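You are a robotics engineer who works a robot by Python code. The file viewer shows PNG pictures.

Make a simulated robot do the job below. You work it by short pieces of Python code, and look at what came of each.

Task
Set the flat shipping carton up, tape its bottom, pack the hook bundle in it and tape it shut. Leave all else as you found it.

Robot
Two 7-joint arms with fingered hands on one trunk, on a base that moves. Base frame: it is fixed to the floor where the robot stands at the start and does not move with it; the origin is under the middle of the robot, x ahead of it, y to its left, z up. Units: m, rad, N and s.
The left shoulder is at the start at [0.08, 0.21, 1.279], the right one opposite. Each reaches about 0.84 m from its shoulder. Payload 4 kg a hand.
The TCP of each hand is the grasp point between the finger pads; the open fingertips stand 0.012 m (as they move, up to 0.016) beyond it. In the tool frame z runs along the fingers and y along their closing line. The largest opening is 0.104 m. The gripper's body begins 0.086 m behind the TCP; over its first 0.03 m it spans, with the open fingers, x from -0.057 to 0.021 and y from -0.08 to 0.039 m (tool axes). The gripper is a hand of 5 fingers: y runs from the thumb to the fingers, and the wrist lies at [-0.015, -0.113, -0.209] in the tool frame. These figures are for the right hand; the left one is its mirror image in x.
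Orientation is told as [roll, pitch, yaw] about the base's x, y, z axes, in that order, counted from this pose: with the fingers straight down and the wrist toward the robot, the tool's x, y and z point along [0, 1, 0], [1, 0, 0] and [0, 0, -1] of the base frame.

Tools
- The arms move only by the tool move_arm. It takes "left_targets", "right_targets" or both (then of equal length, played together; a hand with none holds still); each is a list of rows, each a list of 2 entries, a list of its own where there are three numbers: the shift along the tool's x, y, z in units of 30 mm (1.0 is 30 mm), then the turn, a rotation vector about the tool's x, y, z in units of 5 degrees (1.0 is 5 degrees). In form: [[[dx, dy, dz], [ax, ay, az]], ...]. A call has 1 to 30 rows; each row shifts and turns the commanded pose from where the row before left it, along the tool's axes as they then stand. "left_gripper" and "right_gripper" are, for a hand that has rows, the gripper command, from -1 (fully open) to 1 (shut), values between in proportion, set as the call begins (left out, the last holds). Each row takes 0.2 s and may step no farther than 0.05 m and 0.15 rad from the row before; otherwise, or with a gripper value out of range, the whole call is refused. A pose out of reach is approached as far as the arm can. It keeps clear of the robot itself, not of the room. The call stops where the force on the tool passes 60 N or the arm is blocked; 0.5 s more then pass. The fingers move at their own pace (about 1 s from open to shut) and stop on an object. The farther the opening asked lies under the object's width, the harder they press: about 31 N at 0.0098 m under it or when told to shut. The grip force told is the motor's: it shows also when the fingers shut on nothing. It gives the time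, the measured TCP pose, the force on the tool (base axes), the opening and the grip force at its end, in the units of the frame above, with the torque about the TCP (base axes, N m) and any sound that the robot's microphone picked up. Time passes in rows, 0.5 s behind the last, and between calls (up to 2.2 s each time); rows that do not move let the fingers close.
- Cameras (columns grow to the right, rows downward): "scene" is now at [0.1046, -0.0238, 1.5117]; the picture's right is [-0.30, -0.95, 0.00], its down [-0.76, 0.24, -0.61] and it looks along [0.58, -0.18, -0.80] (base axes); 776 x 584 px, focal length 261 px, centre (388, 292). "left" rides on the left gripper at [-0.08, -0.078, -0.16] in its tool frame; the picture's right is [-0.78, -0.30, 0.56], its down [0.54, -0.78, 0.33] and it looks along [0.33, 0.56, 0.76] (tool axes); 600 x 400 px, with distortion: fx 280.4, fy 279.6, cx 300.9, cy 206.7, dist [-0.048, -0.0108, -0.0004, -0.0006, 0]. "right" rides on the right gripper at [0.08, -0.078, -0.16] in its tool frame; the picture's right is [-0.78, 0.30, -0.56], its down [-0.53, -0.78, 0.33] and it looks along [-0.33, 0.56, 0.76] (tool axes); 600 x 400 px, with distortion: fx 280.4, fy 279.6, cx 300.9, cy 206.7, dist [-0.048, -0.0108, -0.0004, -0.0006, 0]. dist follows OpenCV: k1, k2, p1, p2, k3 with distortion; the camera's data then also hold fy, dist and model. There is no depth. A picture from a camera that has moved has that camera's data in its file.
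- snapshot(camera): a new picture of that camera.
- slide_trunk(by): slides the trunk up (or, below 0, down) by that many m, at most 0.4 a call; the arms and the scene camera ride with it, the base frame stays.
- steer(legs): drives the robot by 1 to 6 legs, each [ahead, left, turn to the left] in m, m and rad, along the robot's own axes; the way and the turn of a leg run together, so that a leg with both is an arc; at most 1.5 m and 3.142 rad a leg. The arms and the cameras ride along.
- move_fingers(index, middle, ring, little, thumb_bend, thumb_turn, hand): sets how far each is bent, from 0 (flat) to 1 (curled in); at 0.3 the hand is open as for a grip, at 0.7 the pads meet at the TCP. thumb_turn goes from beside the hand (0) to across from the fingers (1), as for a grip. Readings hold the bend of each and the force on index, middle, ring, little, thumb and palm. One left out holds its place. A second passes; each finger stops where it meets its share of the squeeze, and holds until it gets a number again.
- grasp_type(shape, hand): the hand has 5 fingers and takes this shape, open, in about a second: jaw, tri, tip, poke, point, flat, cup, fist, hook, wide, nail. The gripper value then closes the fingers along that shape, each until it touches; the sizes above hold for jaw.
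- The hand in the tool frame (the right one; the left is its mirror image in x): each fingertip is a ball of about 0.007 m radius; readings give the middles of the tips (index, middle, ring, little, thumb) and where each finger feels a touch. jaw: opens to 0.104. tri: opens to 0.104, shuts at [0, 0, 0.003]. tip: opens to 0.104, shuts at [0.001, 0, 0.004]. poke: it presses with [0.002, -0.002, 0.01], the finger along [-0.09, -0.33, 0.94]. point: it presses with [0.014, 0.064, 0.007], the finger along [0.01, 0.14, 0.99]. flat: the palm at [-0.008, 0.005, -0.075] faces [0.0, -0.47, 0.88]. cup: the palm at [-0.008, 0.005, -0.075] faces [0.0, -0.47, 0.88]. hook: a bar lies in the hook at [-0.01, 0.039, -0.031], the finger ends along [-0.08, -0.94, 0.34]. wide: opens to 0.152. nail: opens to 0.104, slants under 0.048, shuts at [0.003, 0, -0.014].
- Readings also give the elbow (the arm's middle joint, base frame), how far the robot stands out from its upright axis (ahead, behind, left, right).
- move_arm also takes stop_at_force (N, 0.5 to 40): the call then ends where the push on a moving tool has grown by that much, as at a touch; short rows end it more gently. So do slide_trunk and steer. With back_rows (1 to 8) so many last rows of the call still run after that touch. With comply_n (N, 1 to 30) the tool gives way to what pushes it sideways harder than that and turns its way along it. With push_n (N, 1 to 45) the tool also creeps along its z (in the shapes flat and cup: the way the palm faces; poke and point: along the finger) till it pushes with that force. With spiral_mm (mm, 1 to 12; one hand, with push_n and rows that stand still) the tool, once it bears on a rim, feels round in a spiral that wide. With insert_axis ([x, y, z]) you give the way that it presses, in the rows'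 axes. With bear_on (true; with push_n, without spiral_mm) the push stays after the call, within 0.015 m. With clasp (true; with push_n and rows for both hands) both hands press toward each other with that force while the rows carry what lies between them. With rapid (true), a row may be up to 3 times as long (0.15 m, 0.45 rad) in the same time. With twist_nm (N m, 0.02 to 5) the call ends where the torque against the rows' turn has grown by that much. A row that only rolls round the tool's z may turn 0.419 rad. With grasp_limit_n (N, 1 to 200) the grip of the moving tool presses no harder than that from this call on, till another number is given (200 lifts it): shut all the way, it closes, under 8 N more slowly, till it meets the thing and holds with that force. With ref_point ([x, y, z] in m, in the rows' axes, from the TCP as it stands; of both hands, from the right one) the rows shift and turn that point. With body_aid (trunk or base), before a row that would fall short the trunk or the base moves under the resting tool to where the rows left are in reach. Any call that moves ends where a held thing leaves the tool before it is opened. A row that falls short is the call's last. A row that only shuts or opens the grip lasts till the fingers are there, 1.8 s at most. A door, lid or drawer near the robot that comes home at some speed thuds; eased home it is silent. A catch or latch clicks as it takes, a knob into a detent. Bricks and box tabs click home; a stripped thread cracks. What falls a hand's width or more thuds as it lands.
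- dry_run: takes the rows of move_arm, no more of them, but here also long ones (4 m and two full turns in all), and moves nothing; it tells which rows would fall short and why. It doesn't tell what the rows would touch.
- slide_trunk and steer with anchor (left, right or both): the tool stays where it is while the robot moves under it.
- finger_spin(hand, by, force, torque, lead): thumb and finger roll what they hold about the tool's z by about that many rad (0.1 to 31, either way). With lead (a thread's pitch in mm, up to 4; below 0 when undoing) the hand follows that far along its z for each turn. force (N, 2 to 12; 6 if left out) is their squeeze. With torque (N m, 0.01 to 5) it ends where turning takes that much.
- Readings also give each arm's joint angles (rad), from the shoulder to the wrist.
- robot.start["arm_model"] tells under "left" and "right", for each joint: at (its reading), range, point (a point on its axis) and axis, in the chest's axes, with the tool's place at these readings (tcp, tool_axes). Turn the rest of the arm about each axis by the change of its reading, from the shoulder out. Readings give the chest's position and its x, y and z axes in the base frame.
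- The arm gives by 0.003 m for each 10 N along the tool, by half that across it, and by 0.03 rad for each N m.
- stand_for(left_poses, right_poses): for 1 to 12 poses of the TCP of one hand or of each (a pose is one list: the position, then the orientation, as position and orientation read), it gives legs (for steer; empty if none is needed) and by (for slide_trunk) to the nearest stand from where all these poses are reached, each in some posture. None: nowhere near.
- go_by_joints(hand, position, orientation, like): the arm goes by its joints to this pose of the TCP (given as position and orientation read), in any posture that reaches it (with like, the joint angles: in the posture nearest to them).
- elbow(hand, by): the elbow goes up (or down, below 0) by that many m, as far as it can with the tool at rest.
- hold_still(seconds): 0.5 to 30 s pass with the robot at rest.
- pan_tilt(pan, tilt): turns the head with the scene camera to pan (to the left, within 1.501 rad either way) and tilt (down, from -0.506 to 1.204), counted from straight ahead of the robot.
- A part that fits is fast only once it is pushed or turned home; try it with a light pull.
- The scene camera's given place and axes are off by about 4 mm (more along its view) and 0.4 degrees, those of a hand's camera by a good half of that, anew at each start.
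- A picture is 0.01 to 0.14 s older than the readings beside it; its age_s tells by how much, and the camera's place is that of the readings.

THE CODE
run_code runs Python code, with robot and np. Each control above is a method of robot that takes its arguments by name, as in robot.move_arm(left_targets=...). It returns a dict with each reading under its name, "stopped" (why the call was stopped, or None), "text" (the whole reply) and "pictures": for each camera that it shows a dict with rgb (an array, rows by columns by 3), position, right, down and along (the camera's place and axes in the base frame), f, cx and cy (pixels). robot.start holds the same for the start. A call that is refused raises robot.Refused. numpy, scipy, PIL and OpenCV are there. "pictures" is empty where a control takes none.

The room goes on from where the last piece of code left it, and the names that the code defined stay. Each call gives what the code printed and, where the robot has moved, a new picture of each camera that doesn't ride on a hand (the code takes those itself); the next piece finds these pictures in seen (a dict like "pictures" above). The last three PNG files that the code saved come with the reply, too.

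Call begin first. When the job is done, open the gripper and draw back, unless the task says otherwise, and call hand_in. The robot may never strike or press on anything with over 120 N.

Request:
begin()

```text
The code runs in /workdir/runs/start0.
time_s: 0.0
left_position: [0.4638, 0.0197, 0.9956]
left_orientation: [0.002, 0.002, -0.001]
left_wrist_force: [-0.6, -0.8, 1.0]
left_wrist_torque: [0.03, 0.03, -0.03]
left_gripper_width: 0.1039
left_grasp_force: 0.1
left_shape: jaw
left_bend: [0.3, 0.3, 0.3, 0.3, 0.3, 0.97]
left_finger forces: [0.0, 0.1, 0.0, 0.0, 0.1, 0.0]
left_fingertips: [[-0.0059, 0.0576, 0.0028], [0.0111, 0.0589, 0.0035], [0.0281, 0.0605, 0.0001], [0.0429, 0.0573, -0.0186], [-0.0004, -0.0592, 0.002]]
left_joint angles: [-0.487, 0.421, -0.113, 1.854, -0.305, -1.712, 0.471]
left_elbow: [0.1743, 0.1624, 0.9987]
right_position: [0.3673, -0.2805, 1.0325]
right_orientation: [0.0, 0.001, 0.0]
right_wrist_force: [0.3, -0.8, -0.1]
right_wrist_torque: [0.01, -0.01, 0.0]
right_gripper_width: 0.1038
right_grasp_force: 0.0
right_shape: jaw
right_bend: [0.3, 0.3, 0.3, 0.3, 0.3, 0.97]
right_finger forces: [0.0, 0.0, 0.0, 0.0, 0.0, 0.1]
right_fingertips: [[0.0063, 0.0572, 0.003], [-0.011, 0.0592, 0.0042], [-0.0284, 0.0593, 0.0007], [-0.0428, 0.0574, -0.0194], [-0.0001, -0.0598, 0.002]]
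right_joint angles: [0.143, 0.218, 0.328, 2.346, 0.232, -1.958, -0.332]
right_elbow: [0.1289, -0.2105, 0.9835]
trunk travel left (down, up): [-0.654, 0.186]
robot x, y, heading: [-0.0025, -0.001, -0.002]
stands out: [0.539, 0.27, 0.297, 0.342]
chest position: [0.0028, -0.0011, 1.2787]
chest axes: [[1.0, 0.0, -0.0019], [0.0, 1.0, 0.0006], [0.0019, -0.0006, 1.0]]
head pan, tilt: [-0.309, 0.918]
at 0 s; pictures: scene
```

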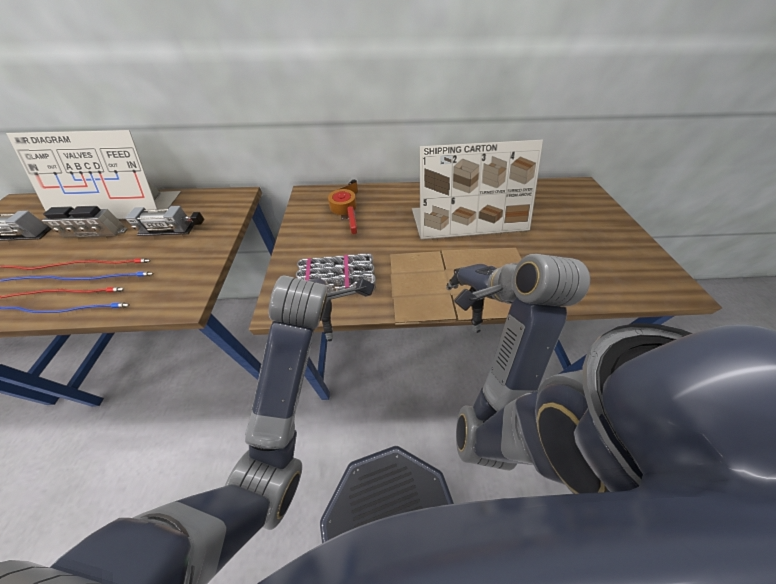

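```python
from PIL import Image
import json
print(robot.start.keys())
print(json.dumps(robot.start['arm_model'],default=lambda x:x.tolist()))
def save(p,name,crop=None,s=1):
    im=Image.fromarray(np.asarray(p['rgb']).astype(np.uint8))
    if crop: im=im.crop(crop)
    if s!=1: im=im.resize((int(im.width*s),int(im.height*s)),Image.LANCZOS)
    im.save(name)
p=robot.snapshot(camera='scene')
print(p.keys())
P0=p['pictures']['scene']
print({k:v for k,v in P0.items() if k!='rgb'})
save(P0,'a.png',(280,120,560,340),4)
l=robot.snapshot(camera='left')['pictures']['left']; save(l,'l.png',s=1.5)
r=robot.snapshot(camera='right')['pictures']['right']; save(r,'r.png',s=1.5)
print({k:v for k,v in l.items() if k!='rgb'})
```

```text
dict_keys(['stopped', 'text', 'time_s', 'left_position', 'left_orientation', 'left_wrist_force', 'left_wrist_torque', 'left_gripper_width', 'left_grasp_force', 'left_shape', 'left_bend', 'left_finger forces', 'left_fingertips', 'left_joint angles', 'left_elbow', 'right_position', 'right_orientation', 'right_wrist_force', 'right_wrist_torque', 'right_gripper_width', 'right_grasp_force', 'right_shape', 'right_bend', 'right_finger forces', 'right_fingertips', 'right_joint angles', 'right_elbow', 'trunk travel left (down, up)', 'robot x, y, heading', 'stands out', 'chest position', 'chest axes', 'head pan, tilt', 'pictures', 'arm_model'])
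{"left": {"at": [-0.4866, 0.41975, -0.11292, 1.85371, -0.30578, -1.71217, 0.47159], "range": [[-1.8675, 1.8675], [-1.15192, 2.16421], [-2.56563, 2.56563], [0.03491, 2.56563], [-2.86234, 2.86234], [-2.00713, 2.00713], [-3.00197, 3.00197]], "point": [[0.0775, 0.2108, 0.0701], [0.0776, 0.2108, 0.0001], [0.1102, 0.1936, -0.082], [0.1712, 0.1639, -0.2817], [0.2194, 0.1273, -0.2045], [0.3454, 0.0356, -0.0729], [0.3877, 0.0356, -0.1287]], "axis": [[-0.0019, 0.0006, 1.0], [-0.4676, -0.8839, -0.0004], [-0.362, 0.1911, 0.9124], [-0.5555, -0.8302, -0.0465], [-0.6178, 0.4494, -0.6452], [-0.3621, -0.891, -0.2739], [-0.6041, 0.0005, 0.7969]], "slides": [false, false, false, false, false, false, false], "tcp": [0.4595, 0.0205, -0.2818], "tool_axes": [[0.0001, 1.0, -0.0006], [1.0, -0.0001, 0.0028], [0.0028, -0.0006, -1.0]]}, "right": {"at": [0.14347, 0.21799, 0.32882, 2.34555, 0.23283, -1.95861, -0.33126], "range": [[-1.8675, 1.8675], [-1.15192, 2.16421], [-2.56563, 2.56563], [0.03491, 2.56563], [-2.86234, 2.86234], [-2.00713, 2.00713], [-3.00197, 3.00197]], "point": [[0.0775, -0.2092, 0.0704], [0.0776, -0.2092, 0.0004], [0.097, -0.2121, -0.0875], [0.125, -0.2097, -0.2965], [0.1548, -0.2318, -0.2058], [0.2505, -0.2931, -0.0364], [0.2928, -0.2931, -0.0922]], "axis": [[0.0019, -0.0006, -1.0], [-0.143, -0.9897, 0.0003], [0.2158, -0.0315, -0.9759], [-0.4472, -0.8917, -0.0701], [0.4692, -0.3007, 0.8303], [-0.2595, -0.9457, -0.1958], [0.6039, -0.0007, -0.797]], "slides": [false, false, false, false, false, false, false], "tcp": [0.3646, -0.2783, -0.2453], "tool_axes": [[0.0002, 1.0, -0.0007], [1.0, -0.0002, 0.0027], [0.0027, -0.0007, -1.0]]}}
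dict_keys(['stopped', 'text', 'taken', 'pictures'])
{'position': array([ 0.1046, -0.0238,  1.5117]), 'right': array([-0.3048, -0.9524,  0.    ]), 'down': array([-0.7573,  0.2423, -0.6064]), 'along': array([ 0.5776, -0.1848, -0.7951]), 'f': 261.4, 'cx': 388.0, 'cy': 292.0, 'age_s': 0.025}
{'position': array([ 0.3865, -0.0609,  1.1535]), 'right': array([-0.2966, -0.7753, -0.5578]), 'down': array([-0.7776,  0.5351, -0.3302]), 'along': array([ 0.5544,  0.3358, -0.7616]), 'f': 280.4, 'cx': 300.9, 'cy': 206.7, 'fy': 279.6, 'dist': array([-0.048 , -0.0108, -0.0004, -0.0006,  0.    ]), 'model': 'radial', 'age_s': 0.032}
at 0 s; pictures: a.png, l.png, r.png
```

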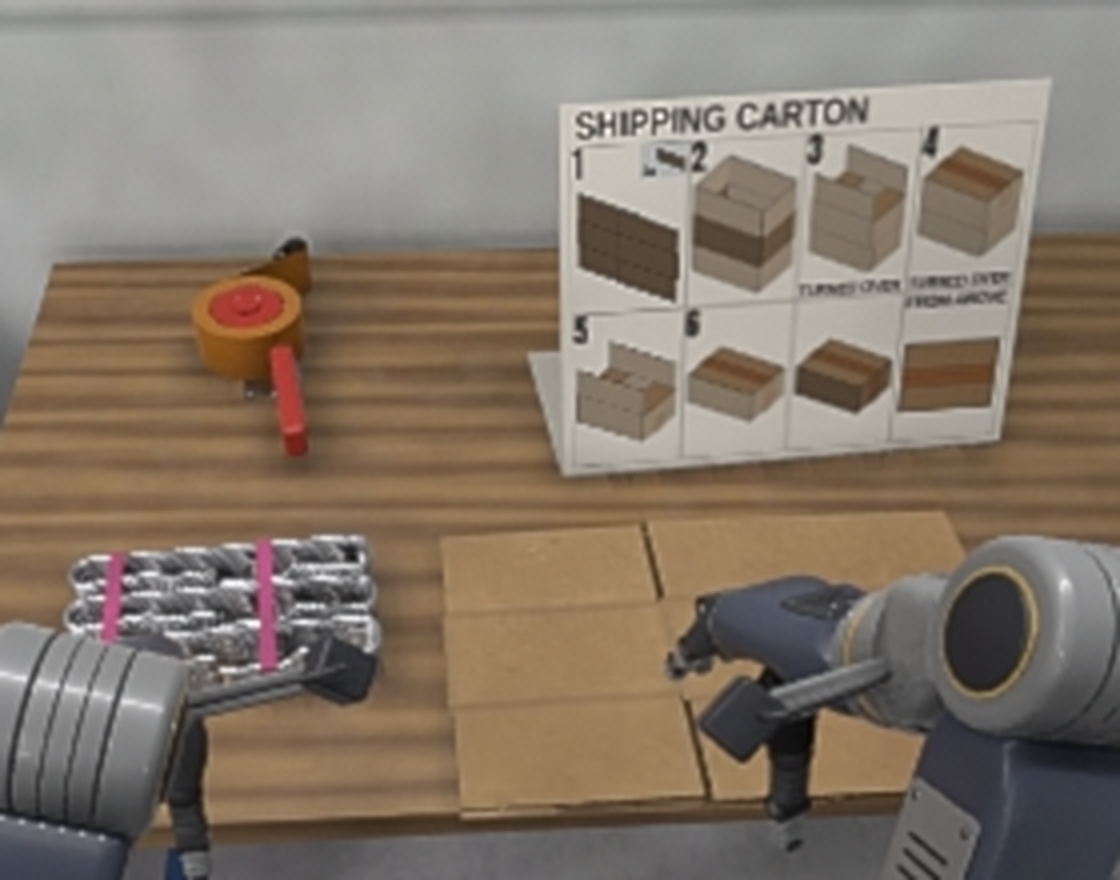

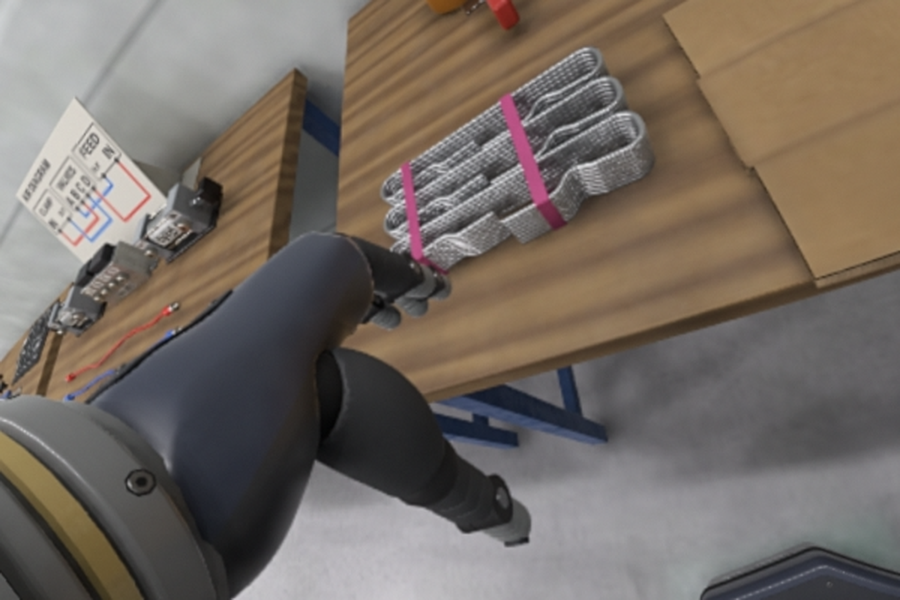

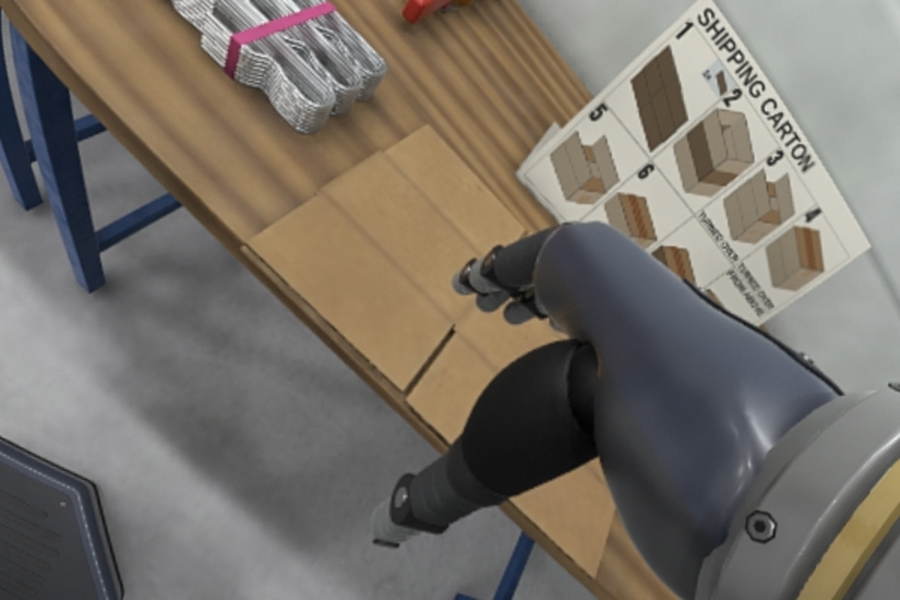

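```python
import cv2
from scipy.spatial.transform import Rotation as Rot
from PIL import ImageDraw
np.set_printoptions(precision=4,suppress=True,linewidth=150)
R0=np.array([[0,1,0],[1,0,0],[0,0,-1.]]).T
def o2R(o): return Rot.from_euler('xyz',o).as_matrix()@R0
def R2o(R): return Rot.from_matrix(R@R0.T).as_euler('xyz')
def ray(p,u,v):
    if 'dist' in p:
        K=np.array([[p['f'],0,p['cx']],[0,p['fy'],p['cy']],[0,0,1.]])
        x,y=cv2.undistortPoints(np.array([[[u,v]]],float),K,np.array(p['dist'],float))[0,0]
    else: x,y=(u-p['cx'])/p['f'],(v-p['cy'])/p['f']
    d=np.array(p['along'])+x*np.array(p['right'])+y*np.array(p['down'])
    return np.array(p['position']),d/np.linalg.norm(d)
def onz(p,u,v,z):
    o,d=ray(p,u,v); return o+d*(z-o[2])/d[2]
def proj(p,X):
    X=np.atleast_2d(np.array(X,float))-np.array(p['position'])
    c=np.stack([X@np.array(p['right']),X@np.array(p['down']),X@np.array(p['along'])],1)
    x,y=c[:,0]/c[:,2],c[:,1]/c[:,2]
    if 'dist' in p:
        k1,k2,p1,p2,k3=p['dist']; r2=x*x+y*y; k=1+k1*r2+k2*r2*r2+k3*r2**3
        x,y=x*k+2*p1*x*y+p2*(r2+2*x*x),y*k+p1*(r2+2*y*y)+2*p2*x*y
    return np.stack([p['cx']+p['f']*x,p['cy']+p.get('fy',p['f'])*y],1)
def tri(obs):
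    A=np.zeros((3,3));b=np.zeros(3);rs=[]
    for p,u,v in obs:
        o,d=ray(p,u,v);M=np.eye(3)-np.outer(d,d);A+=M;b+=M@o;rs.append((o,M))
    X=np.linalg.solve(A,b)
    return X,[round(float(np.linalg.norm(M@(X-o))),4) for o,M in rs]
# carton near-left corner, far-left corner
print(tri([(P0,280+462/4,120+815/4),(l,816/1.5,281/1.5),(r,241/1.5,243/1.5)]))
print(tri([(P0,280+441/4,120+539/4),(l,664/1.5,15/1.5),(r,430/1.5,124/1.5)]))
print(tri([(P0,280+295/4,120+445/4),(l,510/1.5,22/1.5),(r,410/1.5,14/1.5)]))
save(r,'r.png',(330,0,600,230),4)
```

```text
(array([ 0.4597, -0.1543,  0.8728]), [0.0057, 0.0035, 0.0031])
(array([ 0.7189, -0.225 ,  0.877 ]), [0.0035, 0.0037, 0.0036])
(array([ 0.8574, -0.1308,  0.8884]), [0.0041, 0.0049, 0.0027])
at 0 s; pictures: r.png
```

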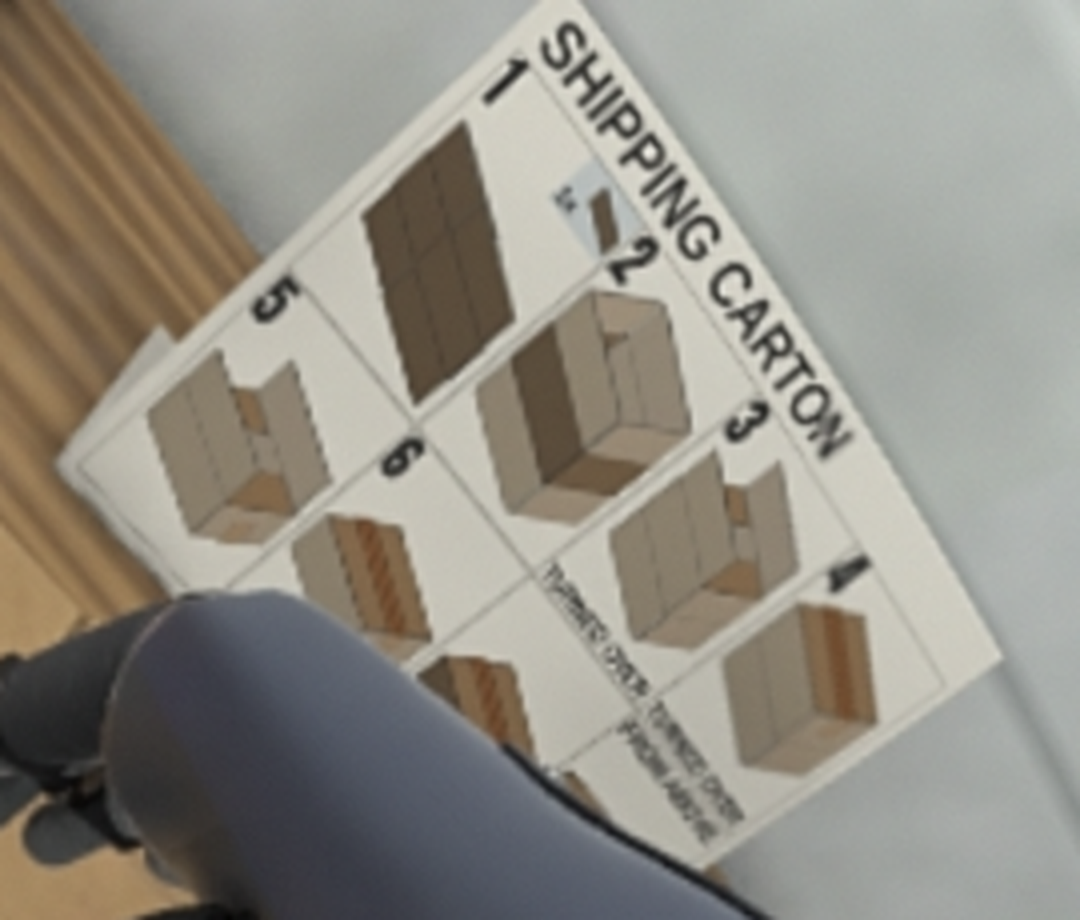

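```python
zt=0.868
for n,(u,v) in dict(fl=(250,329),fr=(720,308),bl=(293,186),br=(592,177),cnl=(395.5,323.7),cfl=(390.2,254.7),cfr=(516,248),slotf=(441,251),slotn=(457,320),cr1=(392,273),cr2=(393.5,297),cardl=(421,239),cardr=(530,230),cardb=(412,208),lt_fr=(202,323),lt_br=(260,187)).items():
    print(n,onz(P0,u,v,zt))
print(onz(r,596/1.5,578/1.5,zt+0.006))
print(robot.start['text'])
```

```text
fl [0.5659 0.2336 0.868 ]
fr [ 0.2161 -1.0909  0.868 ]
bl [1.2714 0.0501 0.868 ]
br [ 0.9244 -1.2844  0.868 ]
cnl [ 0.4581 -0.1592  0.868 ]
cfl [ 0.7252 -0.2304  0.868 ]
cfr [ 0.6209 -0.6665  0.868 ]
slotf [ 0.6882 -0.4063  0.868 ]
slotn [ 0.416  -0.3308  0.868 ]
cr1 [ 0.6428 -0.2098  0.868 ]
cr2 [ 0.5488 -0.1836  0.868 ]
cardl [ 0.7679 -0.363   0.868 ]
cardr [ 0.6894 -0.7746  0.868 ]
cardb [ 0.955  -0.3993  0.868 ]
lt_fr [0.6278 0.3635 0.868 ]
lt_br [1.308  0.1912 0.868 ]
[ 0.3491 -0.5886  0.874 ]
time_s: 0.0
left_position: [0.4638, 0.0197, 0.9956]
left_orientation: [0.002, 0.002, -0.001]
left_wrist_force: [-0.6, -0.8, 1.0]
left_wrist_torque: [0.03, 0.03, -0.03]
left_gripper_width: 0.1039
left_grasp_force: 0.1
left_shape: jaw
left_bend: [0.3, 0.3, 0.3, 0.3, 0.3, 0.97]
left_finger forces: [0.0, 0.1, 0.0, 0.0, 0.1, 0.0]
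left_fingertips: [[-0.0059, 0.0576, 0.0028], [0.0111, 0.0589, 0.0035], [0.0281, 0.0605, 0.0001], [0.0429, 0.0573, -0.0186], [-0.0004, -0.0592, 0.002]]
left_joint angles: [-0.487, 0.421, -0.113, 1.854, -0.305, -1.712, 0.471]
left_elbow: [0.1743, 0.1624, 0.9987]
right_position: [0.3673, -0.2805, 1.0325]
right_orientation: [0.0, 0.001, 0.0]
right_wrist_force: [0.3, -0.8, -0.1]
right_wrist_torque: [0.01, -0.01, 0.0]
right_gripper_width: 0.1038
right_grasp_force: 0.0
right_shape: jaw
right_bend: [0.3, 0.3, 0.3, 0.3, 0.3, 0.97]
right_finger forces: [0.0, 0.0, 0.0, 0.0, 0.0, 0.1]
right_fingertips: [[0.0063, 0.0572, 0.003], [-0.011, 0.0592, 0.0042], [-0.0284, 0.0593, 0.0007], [-0.0428, 0.0574, -0.0194], [-0.0001, -0.0598, 0.002]]
right_joint angles: [0.143, 0.218, 0.328, 2.346, 0.232, -1.958, -0.332]
right_elbow: [0.1289, -0.2105, 0.9835]
trunk travel left (down, up): [-0.654, 0.186]
robot x, y, heading: [-0.0025, -0.001, -0.002]
stands out: [0.539, 0.27, 0.297, 0.342]
chest position: [0.0028, -0.0011, 1.2787]
chest axes: [[1.0, 0.0, -0.0019], [0.0, 1.0, 0.0006], [0.0019, -0.0006, 1.0]]
head pan, tilt: [-0.309, 0.918]
at 0 s; pictures: none, as the robot has not moved
```

```python
import time
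TH=-0.258
RW=Rot.from_euler('z',TH).as_matrix()   # work frame -> base
def w2b(p): return RW@np.array(p,float)
def b2w(p): return RW.T@np.array(p,float)
S=dict(robot.start)
def upd(r):
    for k,v in r.items():
        if k!='pictures': S[k]=v
    return r
def pose(h): return b2w(S[h+'_position']), RW.T@o2R(S[h+'_orientation'])
def camw(p):
    q=dict(p)
    for k in('position','right','down','along'): q[k]=b2w(p[k])
    return q
def snap(c): return camw(robot.snapshot(camera=c)['pictures'][c])
def rep(hs=('left','right')):
    if isinstance(hs,str): hs=[hs]
    for h in hs:
        p,R=pose(h)
        print(h,'p',p,'y',R[:,1].round(2),'z',R[:,2].round(2),'F',b2w(S[h+'_wrist_force']).round(1),'T',b2w(S[h+'_wrist_torque']).round(2),'w',S[h+'_gripper_width'],'g',S[h+'_grasp_force'],'ff',S[h+'_finger forces'],'q',S[h+'_joint angles'],'elb',b2w(S[h+'_elbow']).round(2))
    if S.get('stopped'): print('STOPPED',S['stopped'])
    for ln in S['text'].split('\n'):
        k=ln.split(':')[0]
        if k not in S and ln.strip(): print('  |',ln)
def base():
    x,y,a=S['robot x, y, heading']; p=b2w([x,y,0]); return np.array([p[0],p[1],a-TH])
def mkrows(p,R,wps,step=0.03,astep=0.12,n=None):
    rows=[]
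    for i,(p1,R1) in enumerate(wps):
        p1=np.array(p1,float); rv=Rot.from_matrix(R.T@R1).as_rotvec()
        k=n[i] if n else max(1,int(np.ceil(max(np.linalg.norm(p1-p)/step,np.linalg.norm(rv)/astep))))
        Rc=R
        for j in range(k):
            rows.append([(Rc.T@(p1-p)/k/0.03).tolist(),(rv/k/np.radians(5)).tolist()])
            Rc=Rc@Rot.from_rotvec(rv/k).as_matrix()
        p,R=p1,R1
    return rows
def nsteps(p,R,wps,step,astep):
    ns=[]
    for p1,R1 in wps:
        ns.append(max(1,int(np.ceil(max(np.linalg.norm(np.array(p1)-p)/step,np.linalg.norm(Rot.from_matrix(R.T@R1).as_rotvec())/astep))))); p,R=np.array(p1,float),R1
    return ns
def fill(h,wps):
    if isinstance(wps,tuple): wps=[wps]
    p,R=pose(h); out=[]
    for p1,R1 in wps:
        p=p if p1 is None else np.array(p1,float); R=R if R1 is None else R1; out.append((p,R))
    return out
def plan(L=None,R=None,step=0.03,astep=0.12):
    W={h:fill(h,w) for h,w in(('left',L),('right',R)) if w is not None}
    ns=np.max([nsteps(*pose(h),w,step,astep) for h,w in W.items()],0).tolist()
    return {h:mkrows(*pose(h),w,n=ns) for h,w in W.items()}
def go(L=None,R=None,step=0.03,astep=0.12,lg=None,rg=None,quiet=False,**kw):
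    rows=plan(L,R,step,astep); N=len(next(iter(rows.values())))
    for i in range(0,N,30):
        a={h+'_targets':v[i:i+30] for h,v in rows.items()}
        if lg is not None: a['left_gripper']=lg
        if rg is not None: a['right_gripper']=rg
        r=upd(robot.move_arm(**a,**kw))
        if r['stopped']: break
    if not quiet or r['stopped']: rep(list(rows))
    return r
def dry(L=None,R=None):
    rows=plan(L,R,0.2,0.6)
    r=robot.dry_run(**{h+'_targets':v for h,v in rows.items()}); print(r['text']); return r
def Rzy(z,y):
    z=np.array(z,float);z/=np.linalg.norm(z);y=np.array(y,float);y-=z*(y@z);y/=np.linalg.norm(y)
    return np.stack([np.cross(y,z),y,z],1)
def rot(ax,deg): 
    ax={'x':[1,0,0],'y':[0,1,0],'z':[0,0,1]}.get(ax,ax) if isinstance(ax,str) else ax
    ax=np.array(ax,float); return Rot.from_rotvec(ax/np.linalg.norm(ax)*np.radians(deg)).as_matrix()
def drive(x,y,a=0,**kw):
    b=base(); d=np.array([x-b[0],y-b[1]]); c,s=np.cos(b[2]),np.sin(b[2])
    legs=[[c*d[0]+s*d[1],-s*d[0]+c*d[1],0]]
    if abs(a-b[2])>0.01: legs.append([0,0,a-b[2]])
    r=upd(robot.steer(legs=legs,**kw)); print('base',base(),r['stopped']); return r
upd(robot.slide_trunk(by=0.12))
upd(robot.steer(legs=[[0,0,TH]]))
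print(base()); 
drive(0.0,-0.2,0)
upd(robot.pan_tilt(pan=0,tilt=0.85))
rep(); print(S['text'])
```

```text
[ 0.0029 -0.0017 -0.006 ]
base [-0.0006 -0.1949 -0.002 ] None
left p [ 0.461  -0.1774  1.115 ] y [ 1. -0. -0.] z [-0.  0. -1.] F [-0.1 -0.1 -0.4] T [0.01 0.02 0.01] w 0.1039 g 0.1 ff [0.1, 0.1, 0.1, 0.0, 0.0, 0.1] q [-0.489, 0.419, -0.11, 1.854, -0.307, -1.712, 0.471] elb [ 0.17 -0.03  1.12]
right p [ 0.3672 -0.4773  1.1526] y [ 1.  0. -0.] z [-0.  0. -1.] F [ 0.7  0.4 -0.3] T [-0.01  0.02 -0.01] w 0.1038 g 0.0 ff [0.1, 0.0, 0.0, 0.1, 0.0, 0.1] q [0.143, 0.216, 0.33, 2.344, 0.234, -1.958, -0.332] elb [ 0.13 -0.41  1.1 ]
time_s: 6.9
left_position: [0.4005, -0.2892, 1.115]
left_orientation: [0.003, 0.003, -0.259]
left_wrist_force: [-0.1, -0.1, -0.4]
left_wrist_torque: [0.02, 0.02, 0.01]
left_gripper_width: 0.1039
left_grasp_force: 0.1
left_shape: jaw
left_bend: [0.3, 0.3, 0.3, 0.3, 0.3, 0.97]
left_finger forces: [0.1, 0.1, 0.1, 0.0, 0.0, 0.1]
left_fingertips: [[-0.0059, 0.0576, 0.0028], [0.0111, 0.0589, 0.0035], [0.0281, 0.0605, 0.0001], [0.0429, 0.0573, -0.0186], [-0.0004, -0.0592, 0.002]]
left_joint angles: [-0.489, 0.419, -0.11, 1.854, -0.307, -1.712, 0.471]
left_elbow: [0.1576, -0.0761, 1.117]
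right_position: [0.2333, -0.5552, 1.1526]
right_orientation: [0.002, 0.002, -0.257]
right_wrist_force: [0.8, 0.2, -0.3]
right_wrist_torque: [0.0, 0.02, -0.01]
right_gripper_width: 0.1038
right_grasp_force: 0.0
right_shape: jaw
right_bend: [0.3, 0.3, 0.3, 0.3, 0.3, 0.97]
right_finger forces: [0.1, 0.0, 0.0, 0.1, 0.0, 0.1]
right_fingertips: [[0.0063, 0.0572, 0.003], [-0.011, 0.0592, 0.0042], [-0.0284, 0.0593, 0.0007], [-0.0428, 0.0574, -0.0194], [-0.0001, -0.0598, 0.002]]
right_joint angles: [0.143, 0.216, 0.33, 2.344, 0.234, -1.958, -0.332]
right_elbow: [0.0169, -0.4278, 1.1033]
trunk travel left (down, up): [-0.775, 0.065]
robot x, y, heading: [-0.0502, -0.1882, -0.26]
stands out: [0.539, 0.27, 0.296, 0.342]
chest position: [-0.0503, -0.1917, 1.4]
chest axes: [[0.9669, -0.2551, -0.0019], [0.2551, 0.9669, 0.0007], [0.0016, -0.0011, 1.0]]
head pan, tilt: [-0.002, 0.85]
at 7 s; pictures: scene
```

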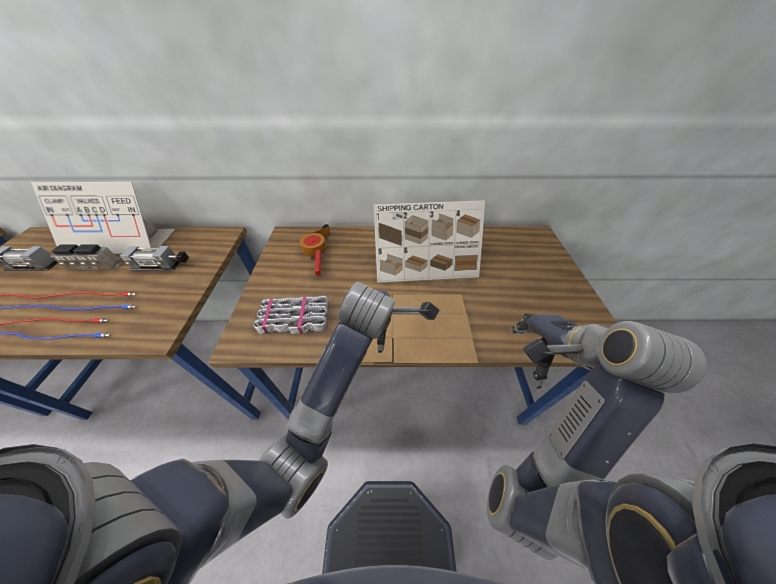

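```python
from scipy.optimize import least_squares
AM=robot.start['arm_model']
def chest():
    return b2w(S['chest position']), RW.T@np.array(S['chest axes']).T
def fk(h,q,pts=False):
    m=AM[h]; R=np.eye(3); t=np.zeros(3); P=[]
    for i in range(7):
        a=np.array(m['axis'][i]);a/=np.linalg.norm(a);c=np.array(m['point'][i])
        P.append(R@c+t)
        Ri=Rot.from_rotvec(a*(q[i]-m['at'][i])).as_matrix()
        t=R@(c-Ri@c)+t; R=R@Ri
    p=R@np.array(m['tcp'])+t; Rt=R@np.array(m['tool_axes']).T
    return (p,Rt,np.array(P)) if pts else (p,Rt)
print(np.array(S['chest axes']))
c,Rc=chest(); print(c,Rc)
p,R=fk('left',S['left_joint angles']); print(c+p,R)
RD=Rzy([0,0,-1],[1,0,0])
dry(L=([0.72,0.08,1.07],RD),R=([0.55,-0.52,1.1],rot('y',-25)@RD))
```

```text
[[ 0.9669 -0.2551 -0.0019]
 [ 0.2551  0.9669  0.0007]
 [ 0.0016 -0.0011  1.    ]]
[ 0.0003 -0.1982  1.4   ] [[ 1.     -0.      0.0018]
 [ 0.      1.     -0.0007]
 [-0.0019  0.0007  1.    ]]
[ 0.4596 -0.1775  1.118 ] [[-0.0004  1.      0.0025]
 [ 1.      0.0004 -0.0004]
 [-0.0004  0.0025 -1.    ]]
every row is in reach
left fingertips at the last pose, as now bent (base frame): [[0.77, -0.126, 1.068], [0.776, -0.11, 1.067], [0.781, -0.094, 1.071], [0.782, -0.079, 1.09], [0.659, -0.091, 1.069]]
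right fingertips at the last pose, as now bent (base frame): [[0.451, -0.65, 1.122], [0.448, -0.667, 1.122], [0.442, -0.683, 1.125], [0.429, -0.695, 1.142], [0.347, -0.628, 1.073]]
at 7 s; pictures: scene
```

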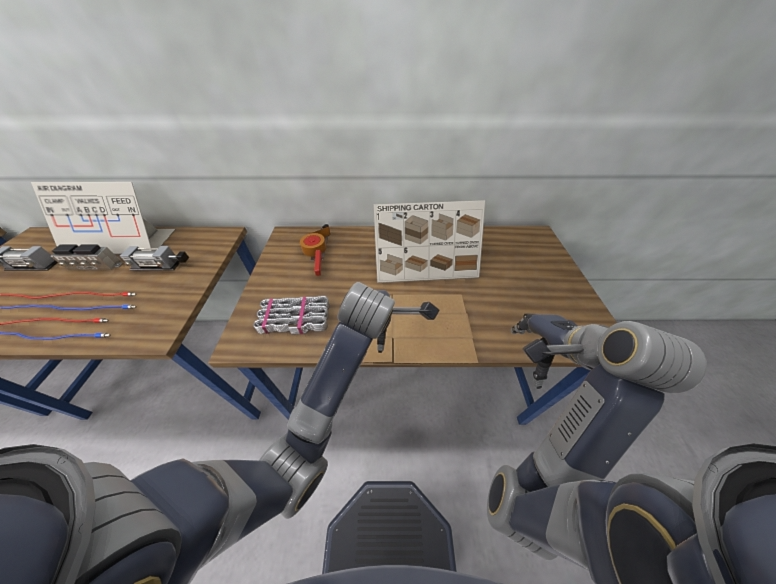

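```python
go(L=([0.74,0.16,1.05],RD),R=([0.6,-0.52,1.05],rot('y',-15)@RD))
l1=snap('left');r1=snap('right');save(l1,'l.png',s=2);save(r1,'r.png',s=2)
```

```text
left p [0.7414 0.1617 1.0506] y [ 1. -0.  0.] z [ 0. -0. -1.] F [0.2 0.7 0.4] T [-0.02 -0.04  0.03] w 0.1039 g 0.0 ff [0.0, 0.0, 0.0, 0.0, 0.0, 0.0] q [0.265, 1.182, 0.161, 0.307, 0.099, -0.874, -0.415] elb [0.34 0.08 1.27]
right p [ 0.5988 -0.5193  1.0492] y [0.97 0.   0.26] z [ 0.26 -0.   -0.97] F [0.1 0.8 0.3] T [ 0.02 -0.   -0.01] w 0.1038 g 0.1 ff [0.0, 0.1, 0.0, 0.0, 0.1, 0.0] q [0.127, 0.403, 0.293, 1.485, 0.272, -1.042, -0.485] elb [ 0.18 -0.41  1.12]
at 11 s; pictures: scene, l.png, r.png
```

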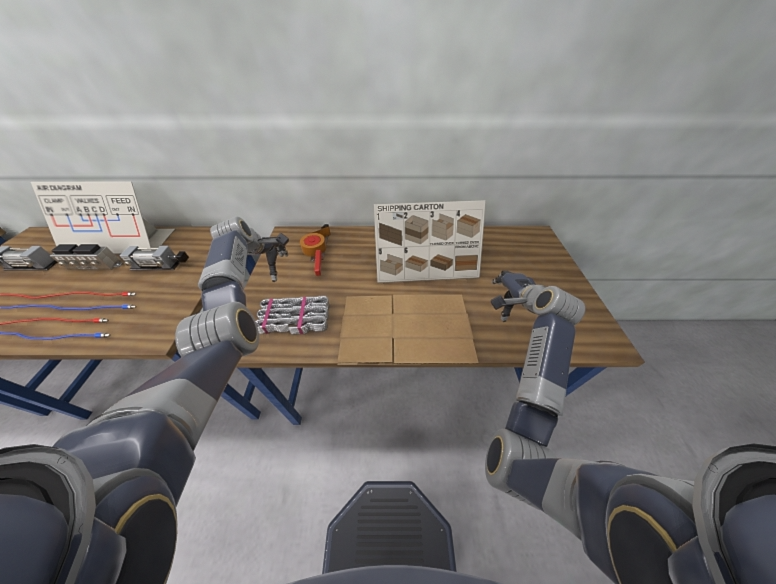

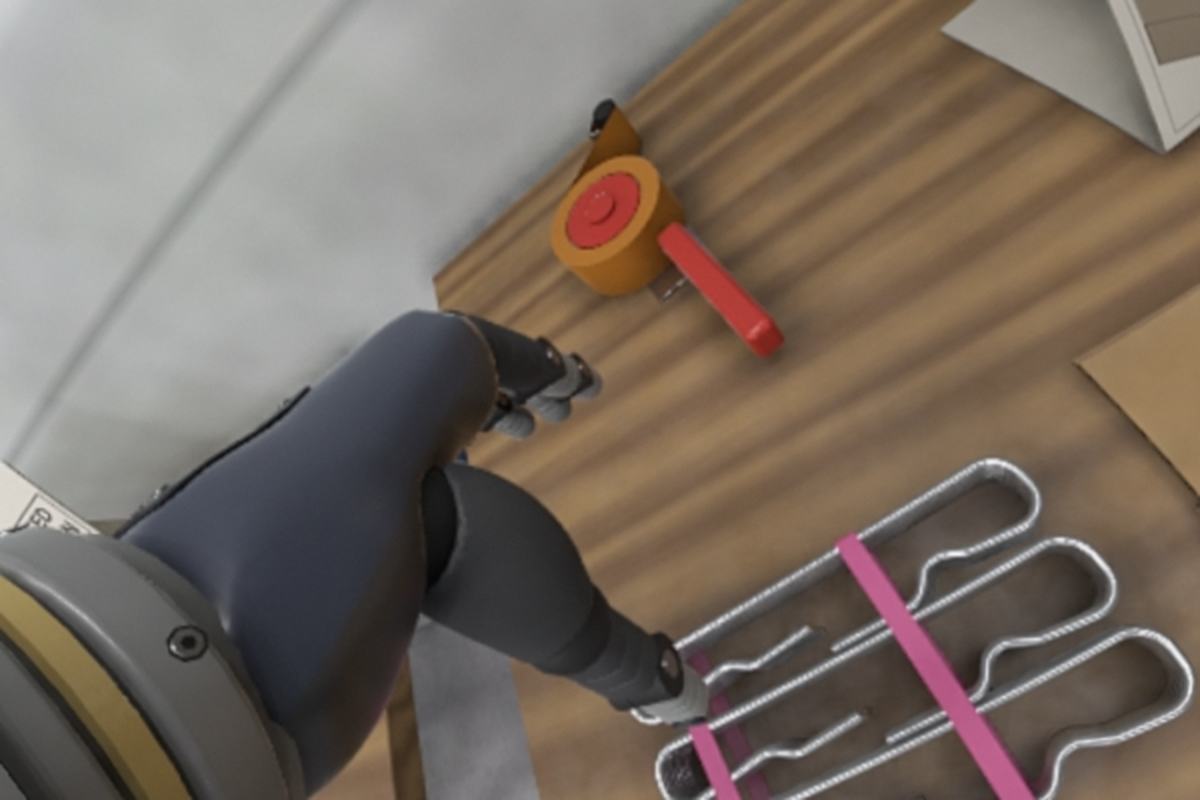

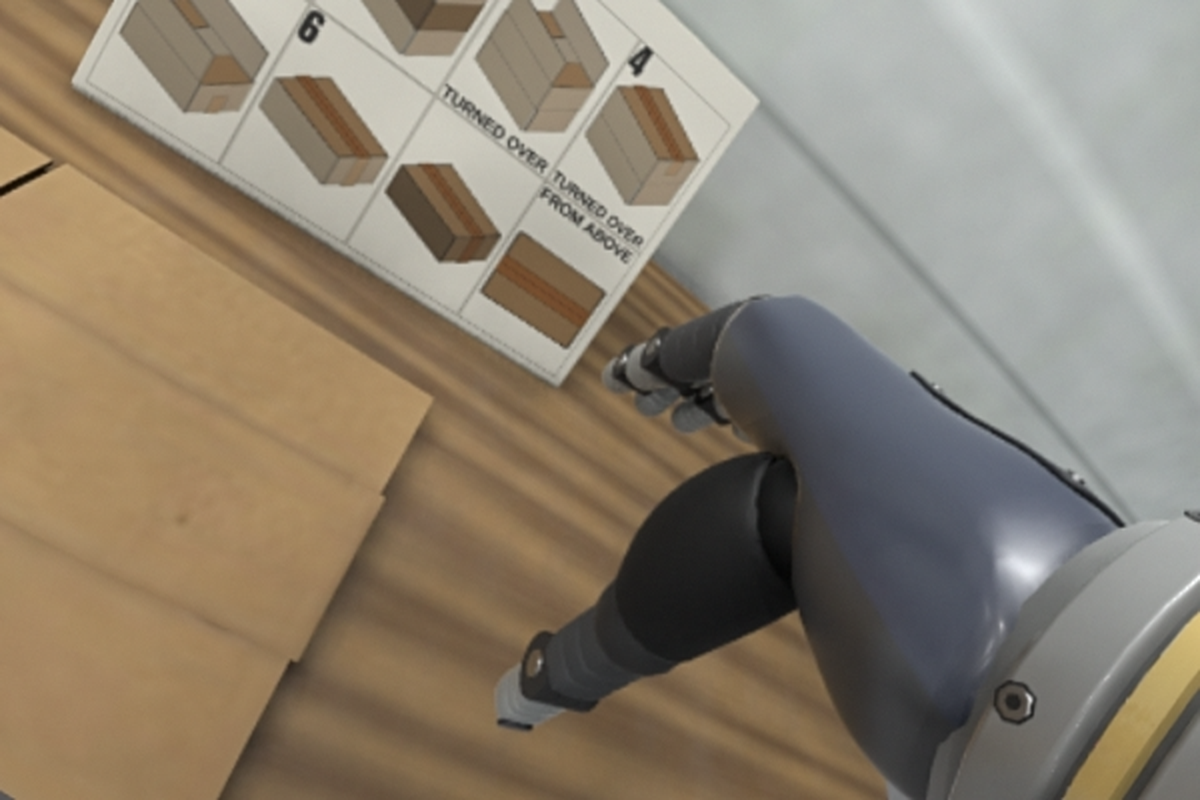

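```python
sc1=camw(seen['scene'])
def rect(p,o,ex,ey,wx,wy,res=0.0005):
    nx,ny=int(wx/res),int(wy/res)
    u,v=np.meshgrid(np.arange(nx),np.arange(ny))
    X=np.array(o)+u.reshape(-1,1)*res*np.array(ex)+v.reshape(-1,1)*res*np.array(ey)
    uv=proj(p,X).astype(np.float32)
    dd=(X-p['position']); cz=dd@p['along']; bad=(cz<=0)|(cz/np.linalg.norm(dd,axis=1)<0.4)
    uv[bad]=-100
    return cv2.remap(np.asarray(p['rgb']).astype(np.uint8),uv[:,0].reshape(ny,nx),uv[:,1].reshape(ny,nx),cv2.INTER_CUBIC)
def top(p,name,z,x0,x1,y0,y1,res=0.0005,g=0.05):
    im=Image.fromarray(rect(p,[x1,y1,z],[0,-1,0],[-1,0,0],y1-y0,x1-x0,res)); d=ImageDraw.Draw(im)
    for x in np.arange(np.ceil(x0/g)*g,x1,g):
        d.text((2,(x1-x)/res),'%.2f'%x,fill=(255,255,0))
        for y in np.arange(np.ceil(y0/g)*g,y1,g):
            u,v=(y1-y)/res,(x1-x)/res; d.line([u-3,v,u+3,v],fill=(0,255,255)); d.line([u,v-3,u,v+3],fill=(0,255,255))
    for y in np.arange(np.ceil(y0/g)*g,y1,g): d.text(((y1-y)/res,2),'%.2f'%y,fill=(255,255,0))
    im.save(name)
go(R=([0.68,-0.49,1.02],rot('z',5)@rot('y',-45)@RD))
r2=snap('right');save(r2,'r.png',s=2)
print(tri([(r1,72/2,88/2),(sc1,378,282)]),tri([(r1,558/2,386/2),(sc1,479,277)]),tri([(r1,760/2,102/2),(sc1,485,200.5)]))
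top(sc1,'a.png',0.868,0.4,1.2,-0.7,0.45,res=0.001)
```

```text
right p [ 0.6811 -0.4916  1.0205] y [0.7  0.06 0.71] z [ 0.7   0.06 -0.71] F [ 0.4  0.5 -0.1] T [-0.03  0.04  0.  ] w 0.1038 g 0.0 ff [0.1, 0.0, 0.0, 0.0, 0.0, 0.0] q [0.164, 0.382, 0.225, 1.051, 1.48, -0.44, -1.625] elb [ 0.17 -0.42  1.11]
(array([ 0.8311, -0.1576,  0.8734]), [0.0015, 0.0015]) (array([ 0.838 , -0.5574,  0.8948]), [0.002, 0.002]) (array([ 1.0044, -0.5555,  1.1306]), [0.0023, 0.0023])
at 12 s; pictures: scene, r.png, a.png
```

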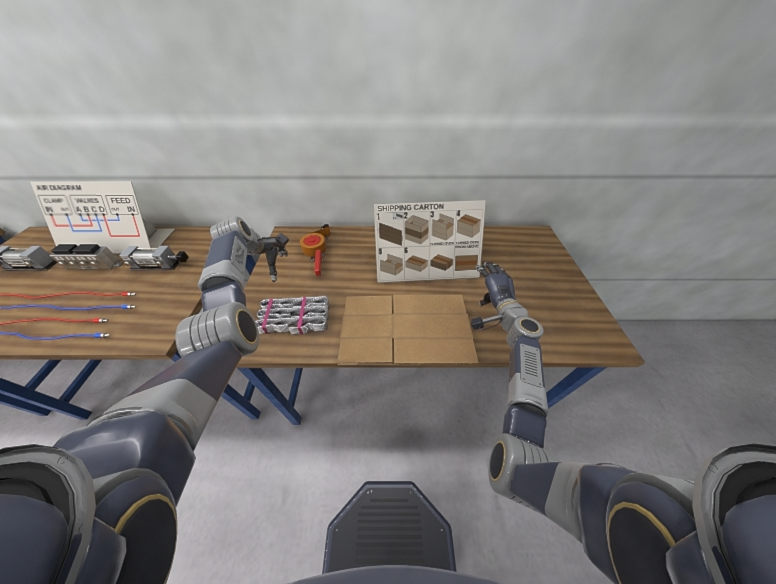

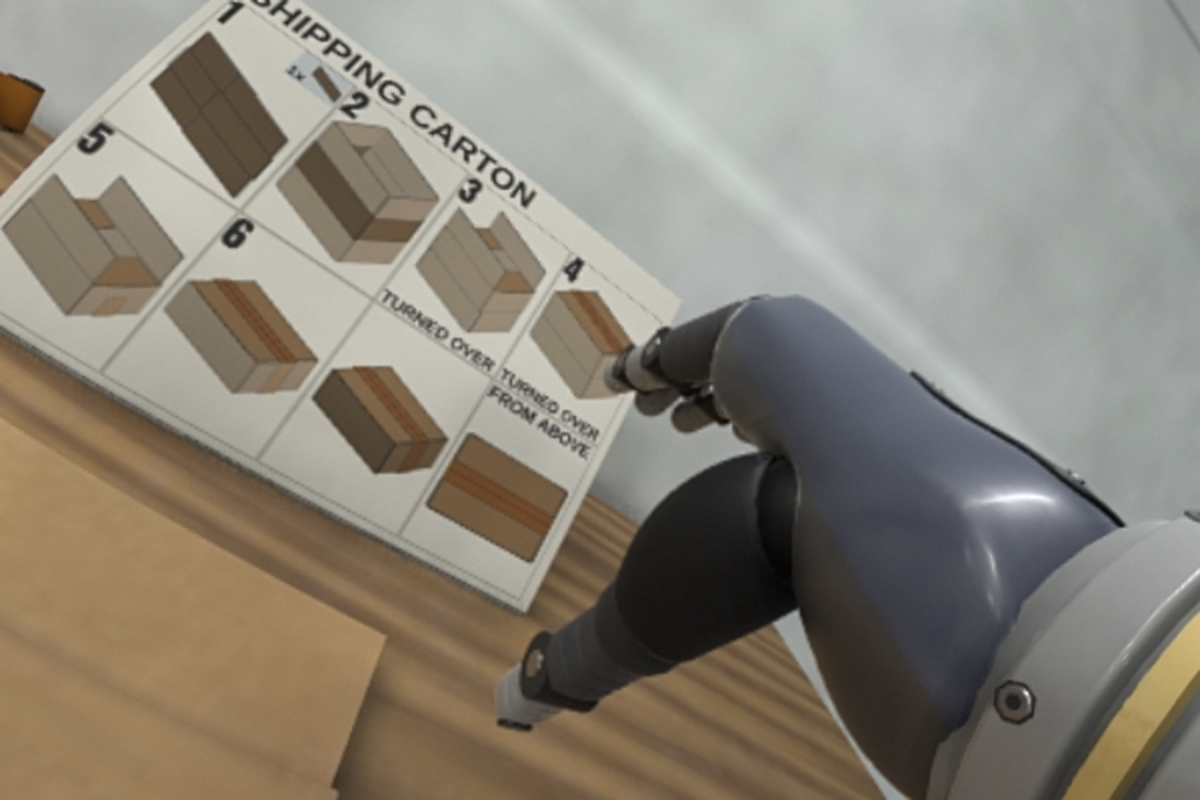

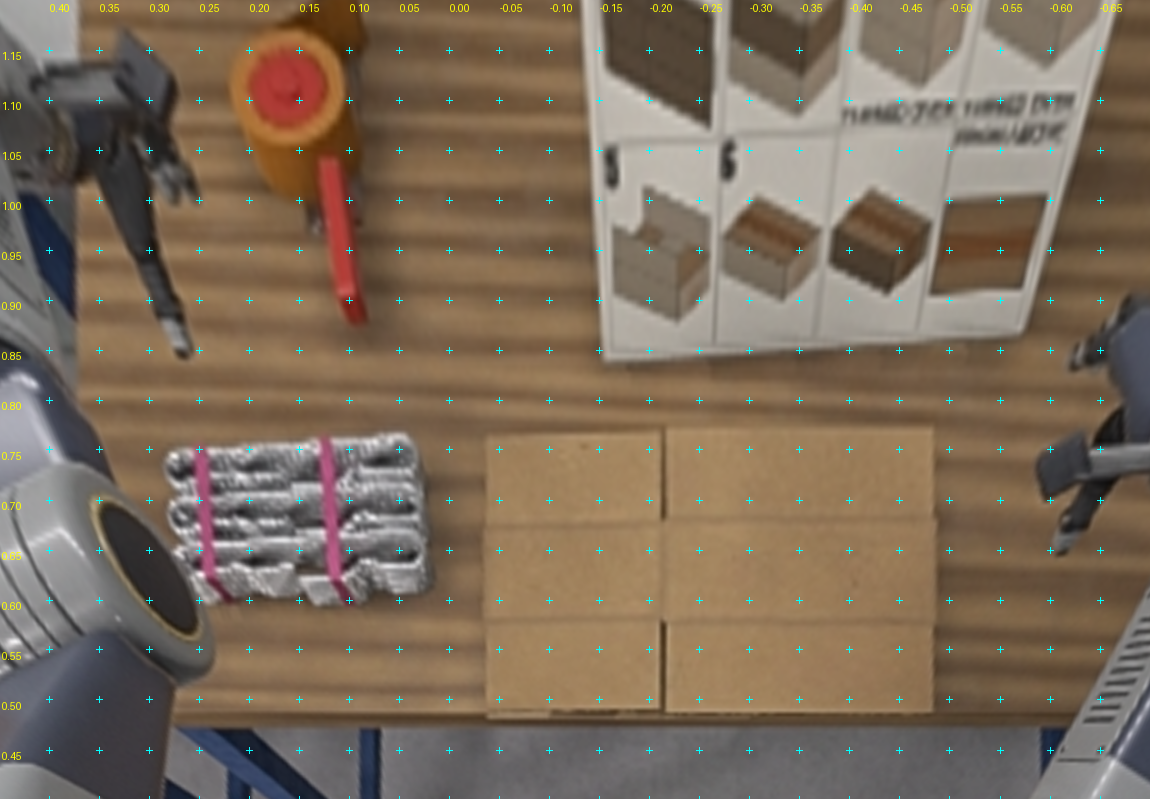

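```python
go(L=([0.68,0.03,1.1],RD),R=([0.4,-0.5,1.1],RD))
drive(0.16,-0.12)
go(L=([0.9,0.21,1.03],RD))
l2=snap('left');save(l2,'l.png',s=2)
```

```text
left p [0.677  0.0275 1.101 ] y [ 1. -0.  0.] z [ 0. -0. -1.] F [-1.1  0.3 -1.1] T [-0.05 -0.02  0.03] w 0.1039 g 0.0 ff [0.0, 0.1, 0.0, 0.0, 0.1, 0.0] q [0.009, 0.845, 0.099, 1.096, -0.012, -1.29, -0.103] elb [0.29 0.01 1.19]
right p [ 0.4004 -0.4996  1.1002] y [ 1. -0. -0.] z [-0.  0. -1.] F [-0.4 -0.2 -0.1] T [ 0.03 -0.   -0.04] w 0.1038 g 0.1 ff [0.0, 0.0, 0.0, 0.0, 0.0, 0.0] q [0.243, 0.131, 0.258, 2.157, 0.267, -1.7, -0.394] elb [ 0.1 -0.4  1.1]
base [ 0.1586 -0.1238 -0.001 ] None
left p [0.8996 0.2111 1.0308] y [ 1. -0. -0.] z [-0. -0. -1.] F [ 0.1 -0.6  0.5] T [-0.02 -0.01  0.03] w 0.1039 g 0.2 ff [0.0, 0.0, 0.1, 0.1, 0.0, 0.0] q [0.227, 1.126, 0.145, 0.347, 0.093, -0.855, -0.372] elb [0.5  0.14 1.25]
at 19 s; pictures: scene, l.png
```

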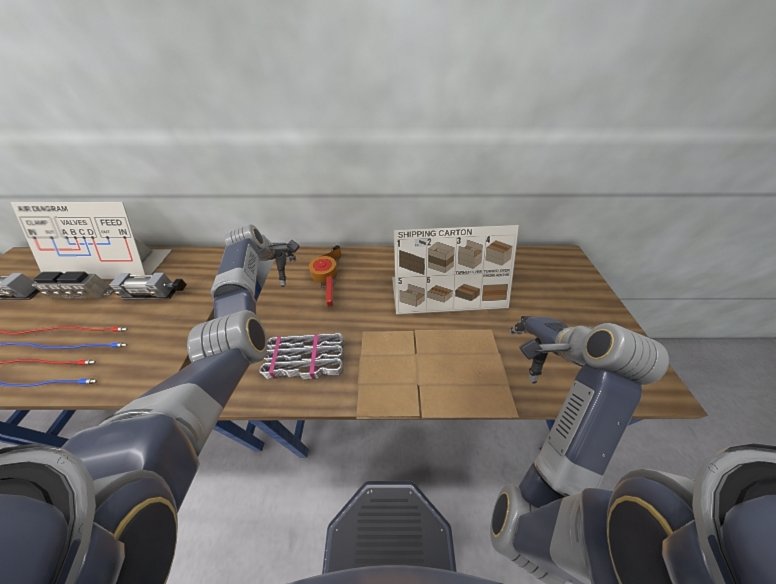

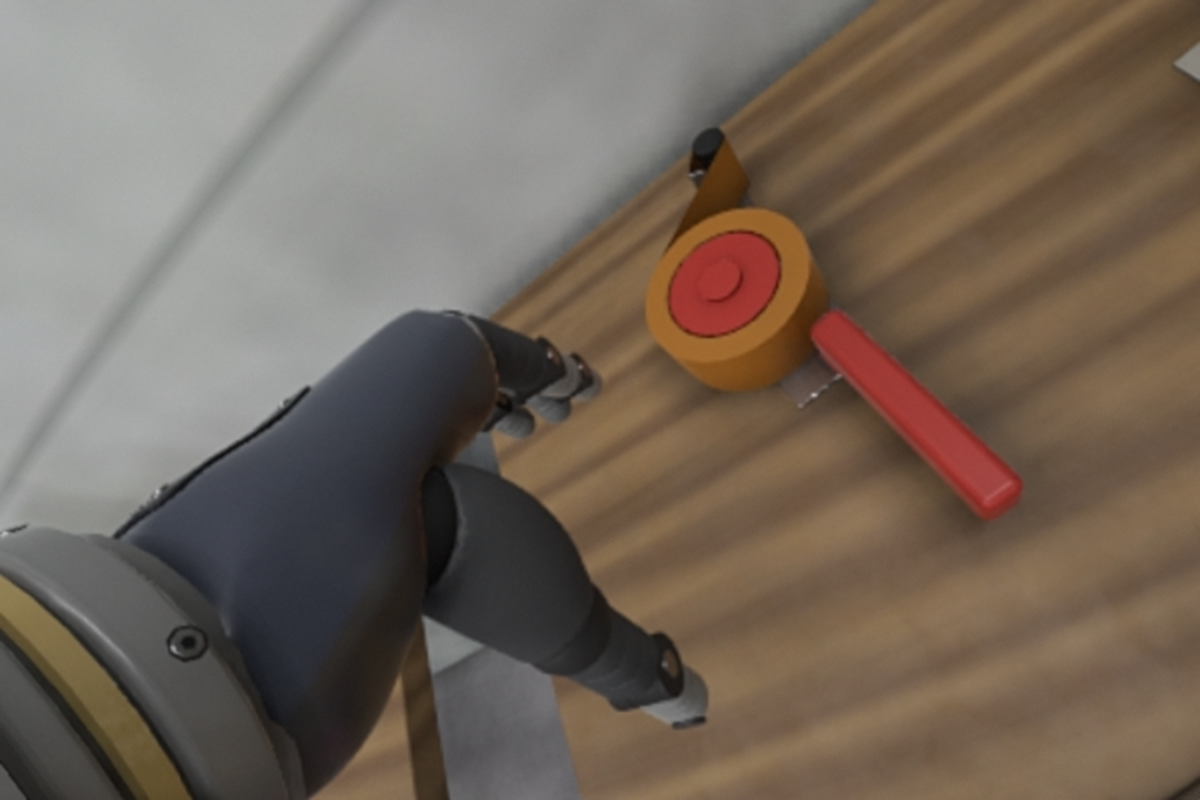

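```python
upd(robot.pan_tilt(pan=0,tilt=1.2))
go(R=([0.5,-0.4,1.12],rot('z',110)@rot('y',10)@RD))
r3=snap('right');save(r3,'r.png',s=1.5)
print(S['stands out'])
```

```text
right p [ 0.5007 -0.4001  1.1193] y [-0.34  0.92 -0.18] z [ 0.06 -0.17 -0.98] F [-0.2  0.7  0.3] T [-0.01 -0.02  0.01] w 0.1038 g 0.0 ff [0.0, 0.1, 0.0, 0.0, 0.0, 0.0] q [1.262, 0.871, -1.187, 1.847, 1.436, -2.012, -1.41] elb [ 0.29 -0.55  1.2 ]
[0.818, 0.27, 0.397, 0.502]
at 24 s; pictures: scene, r.png
```

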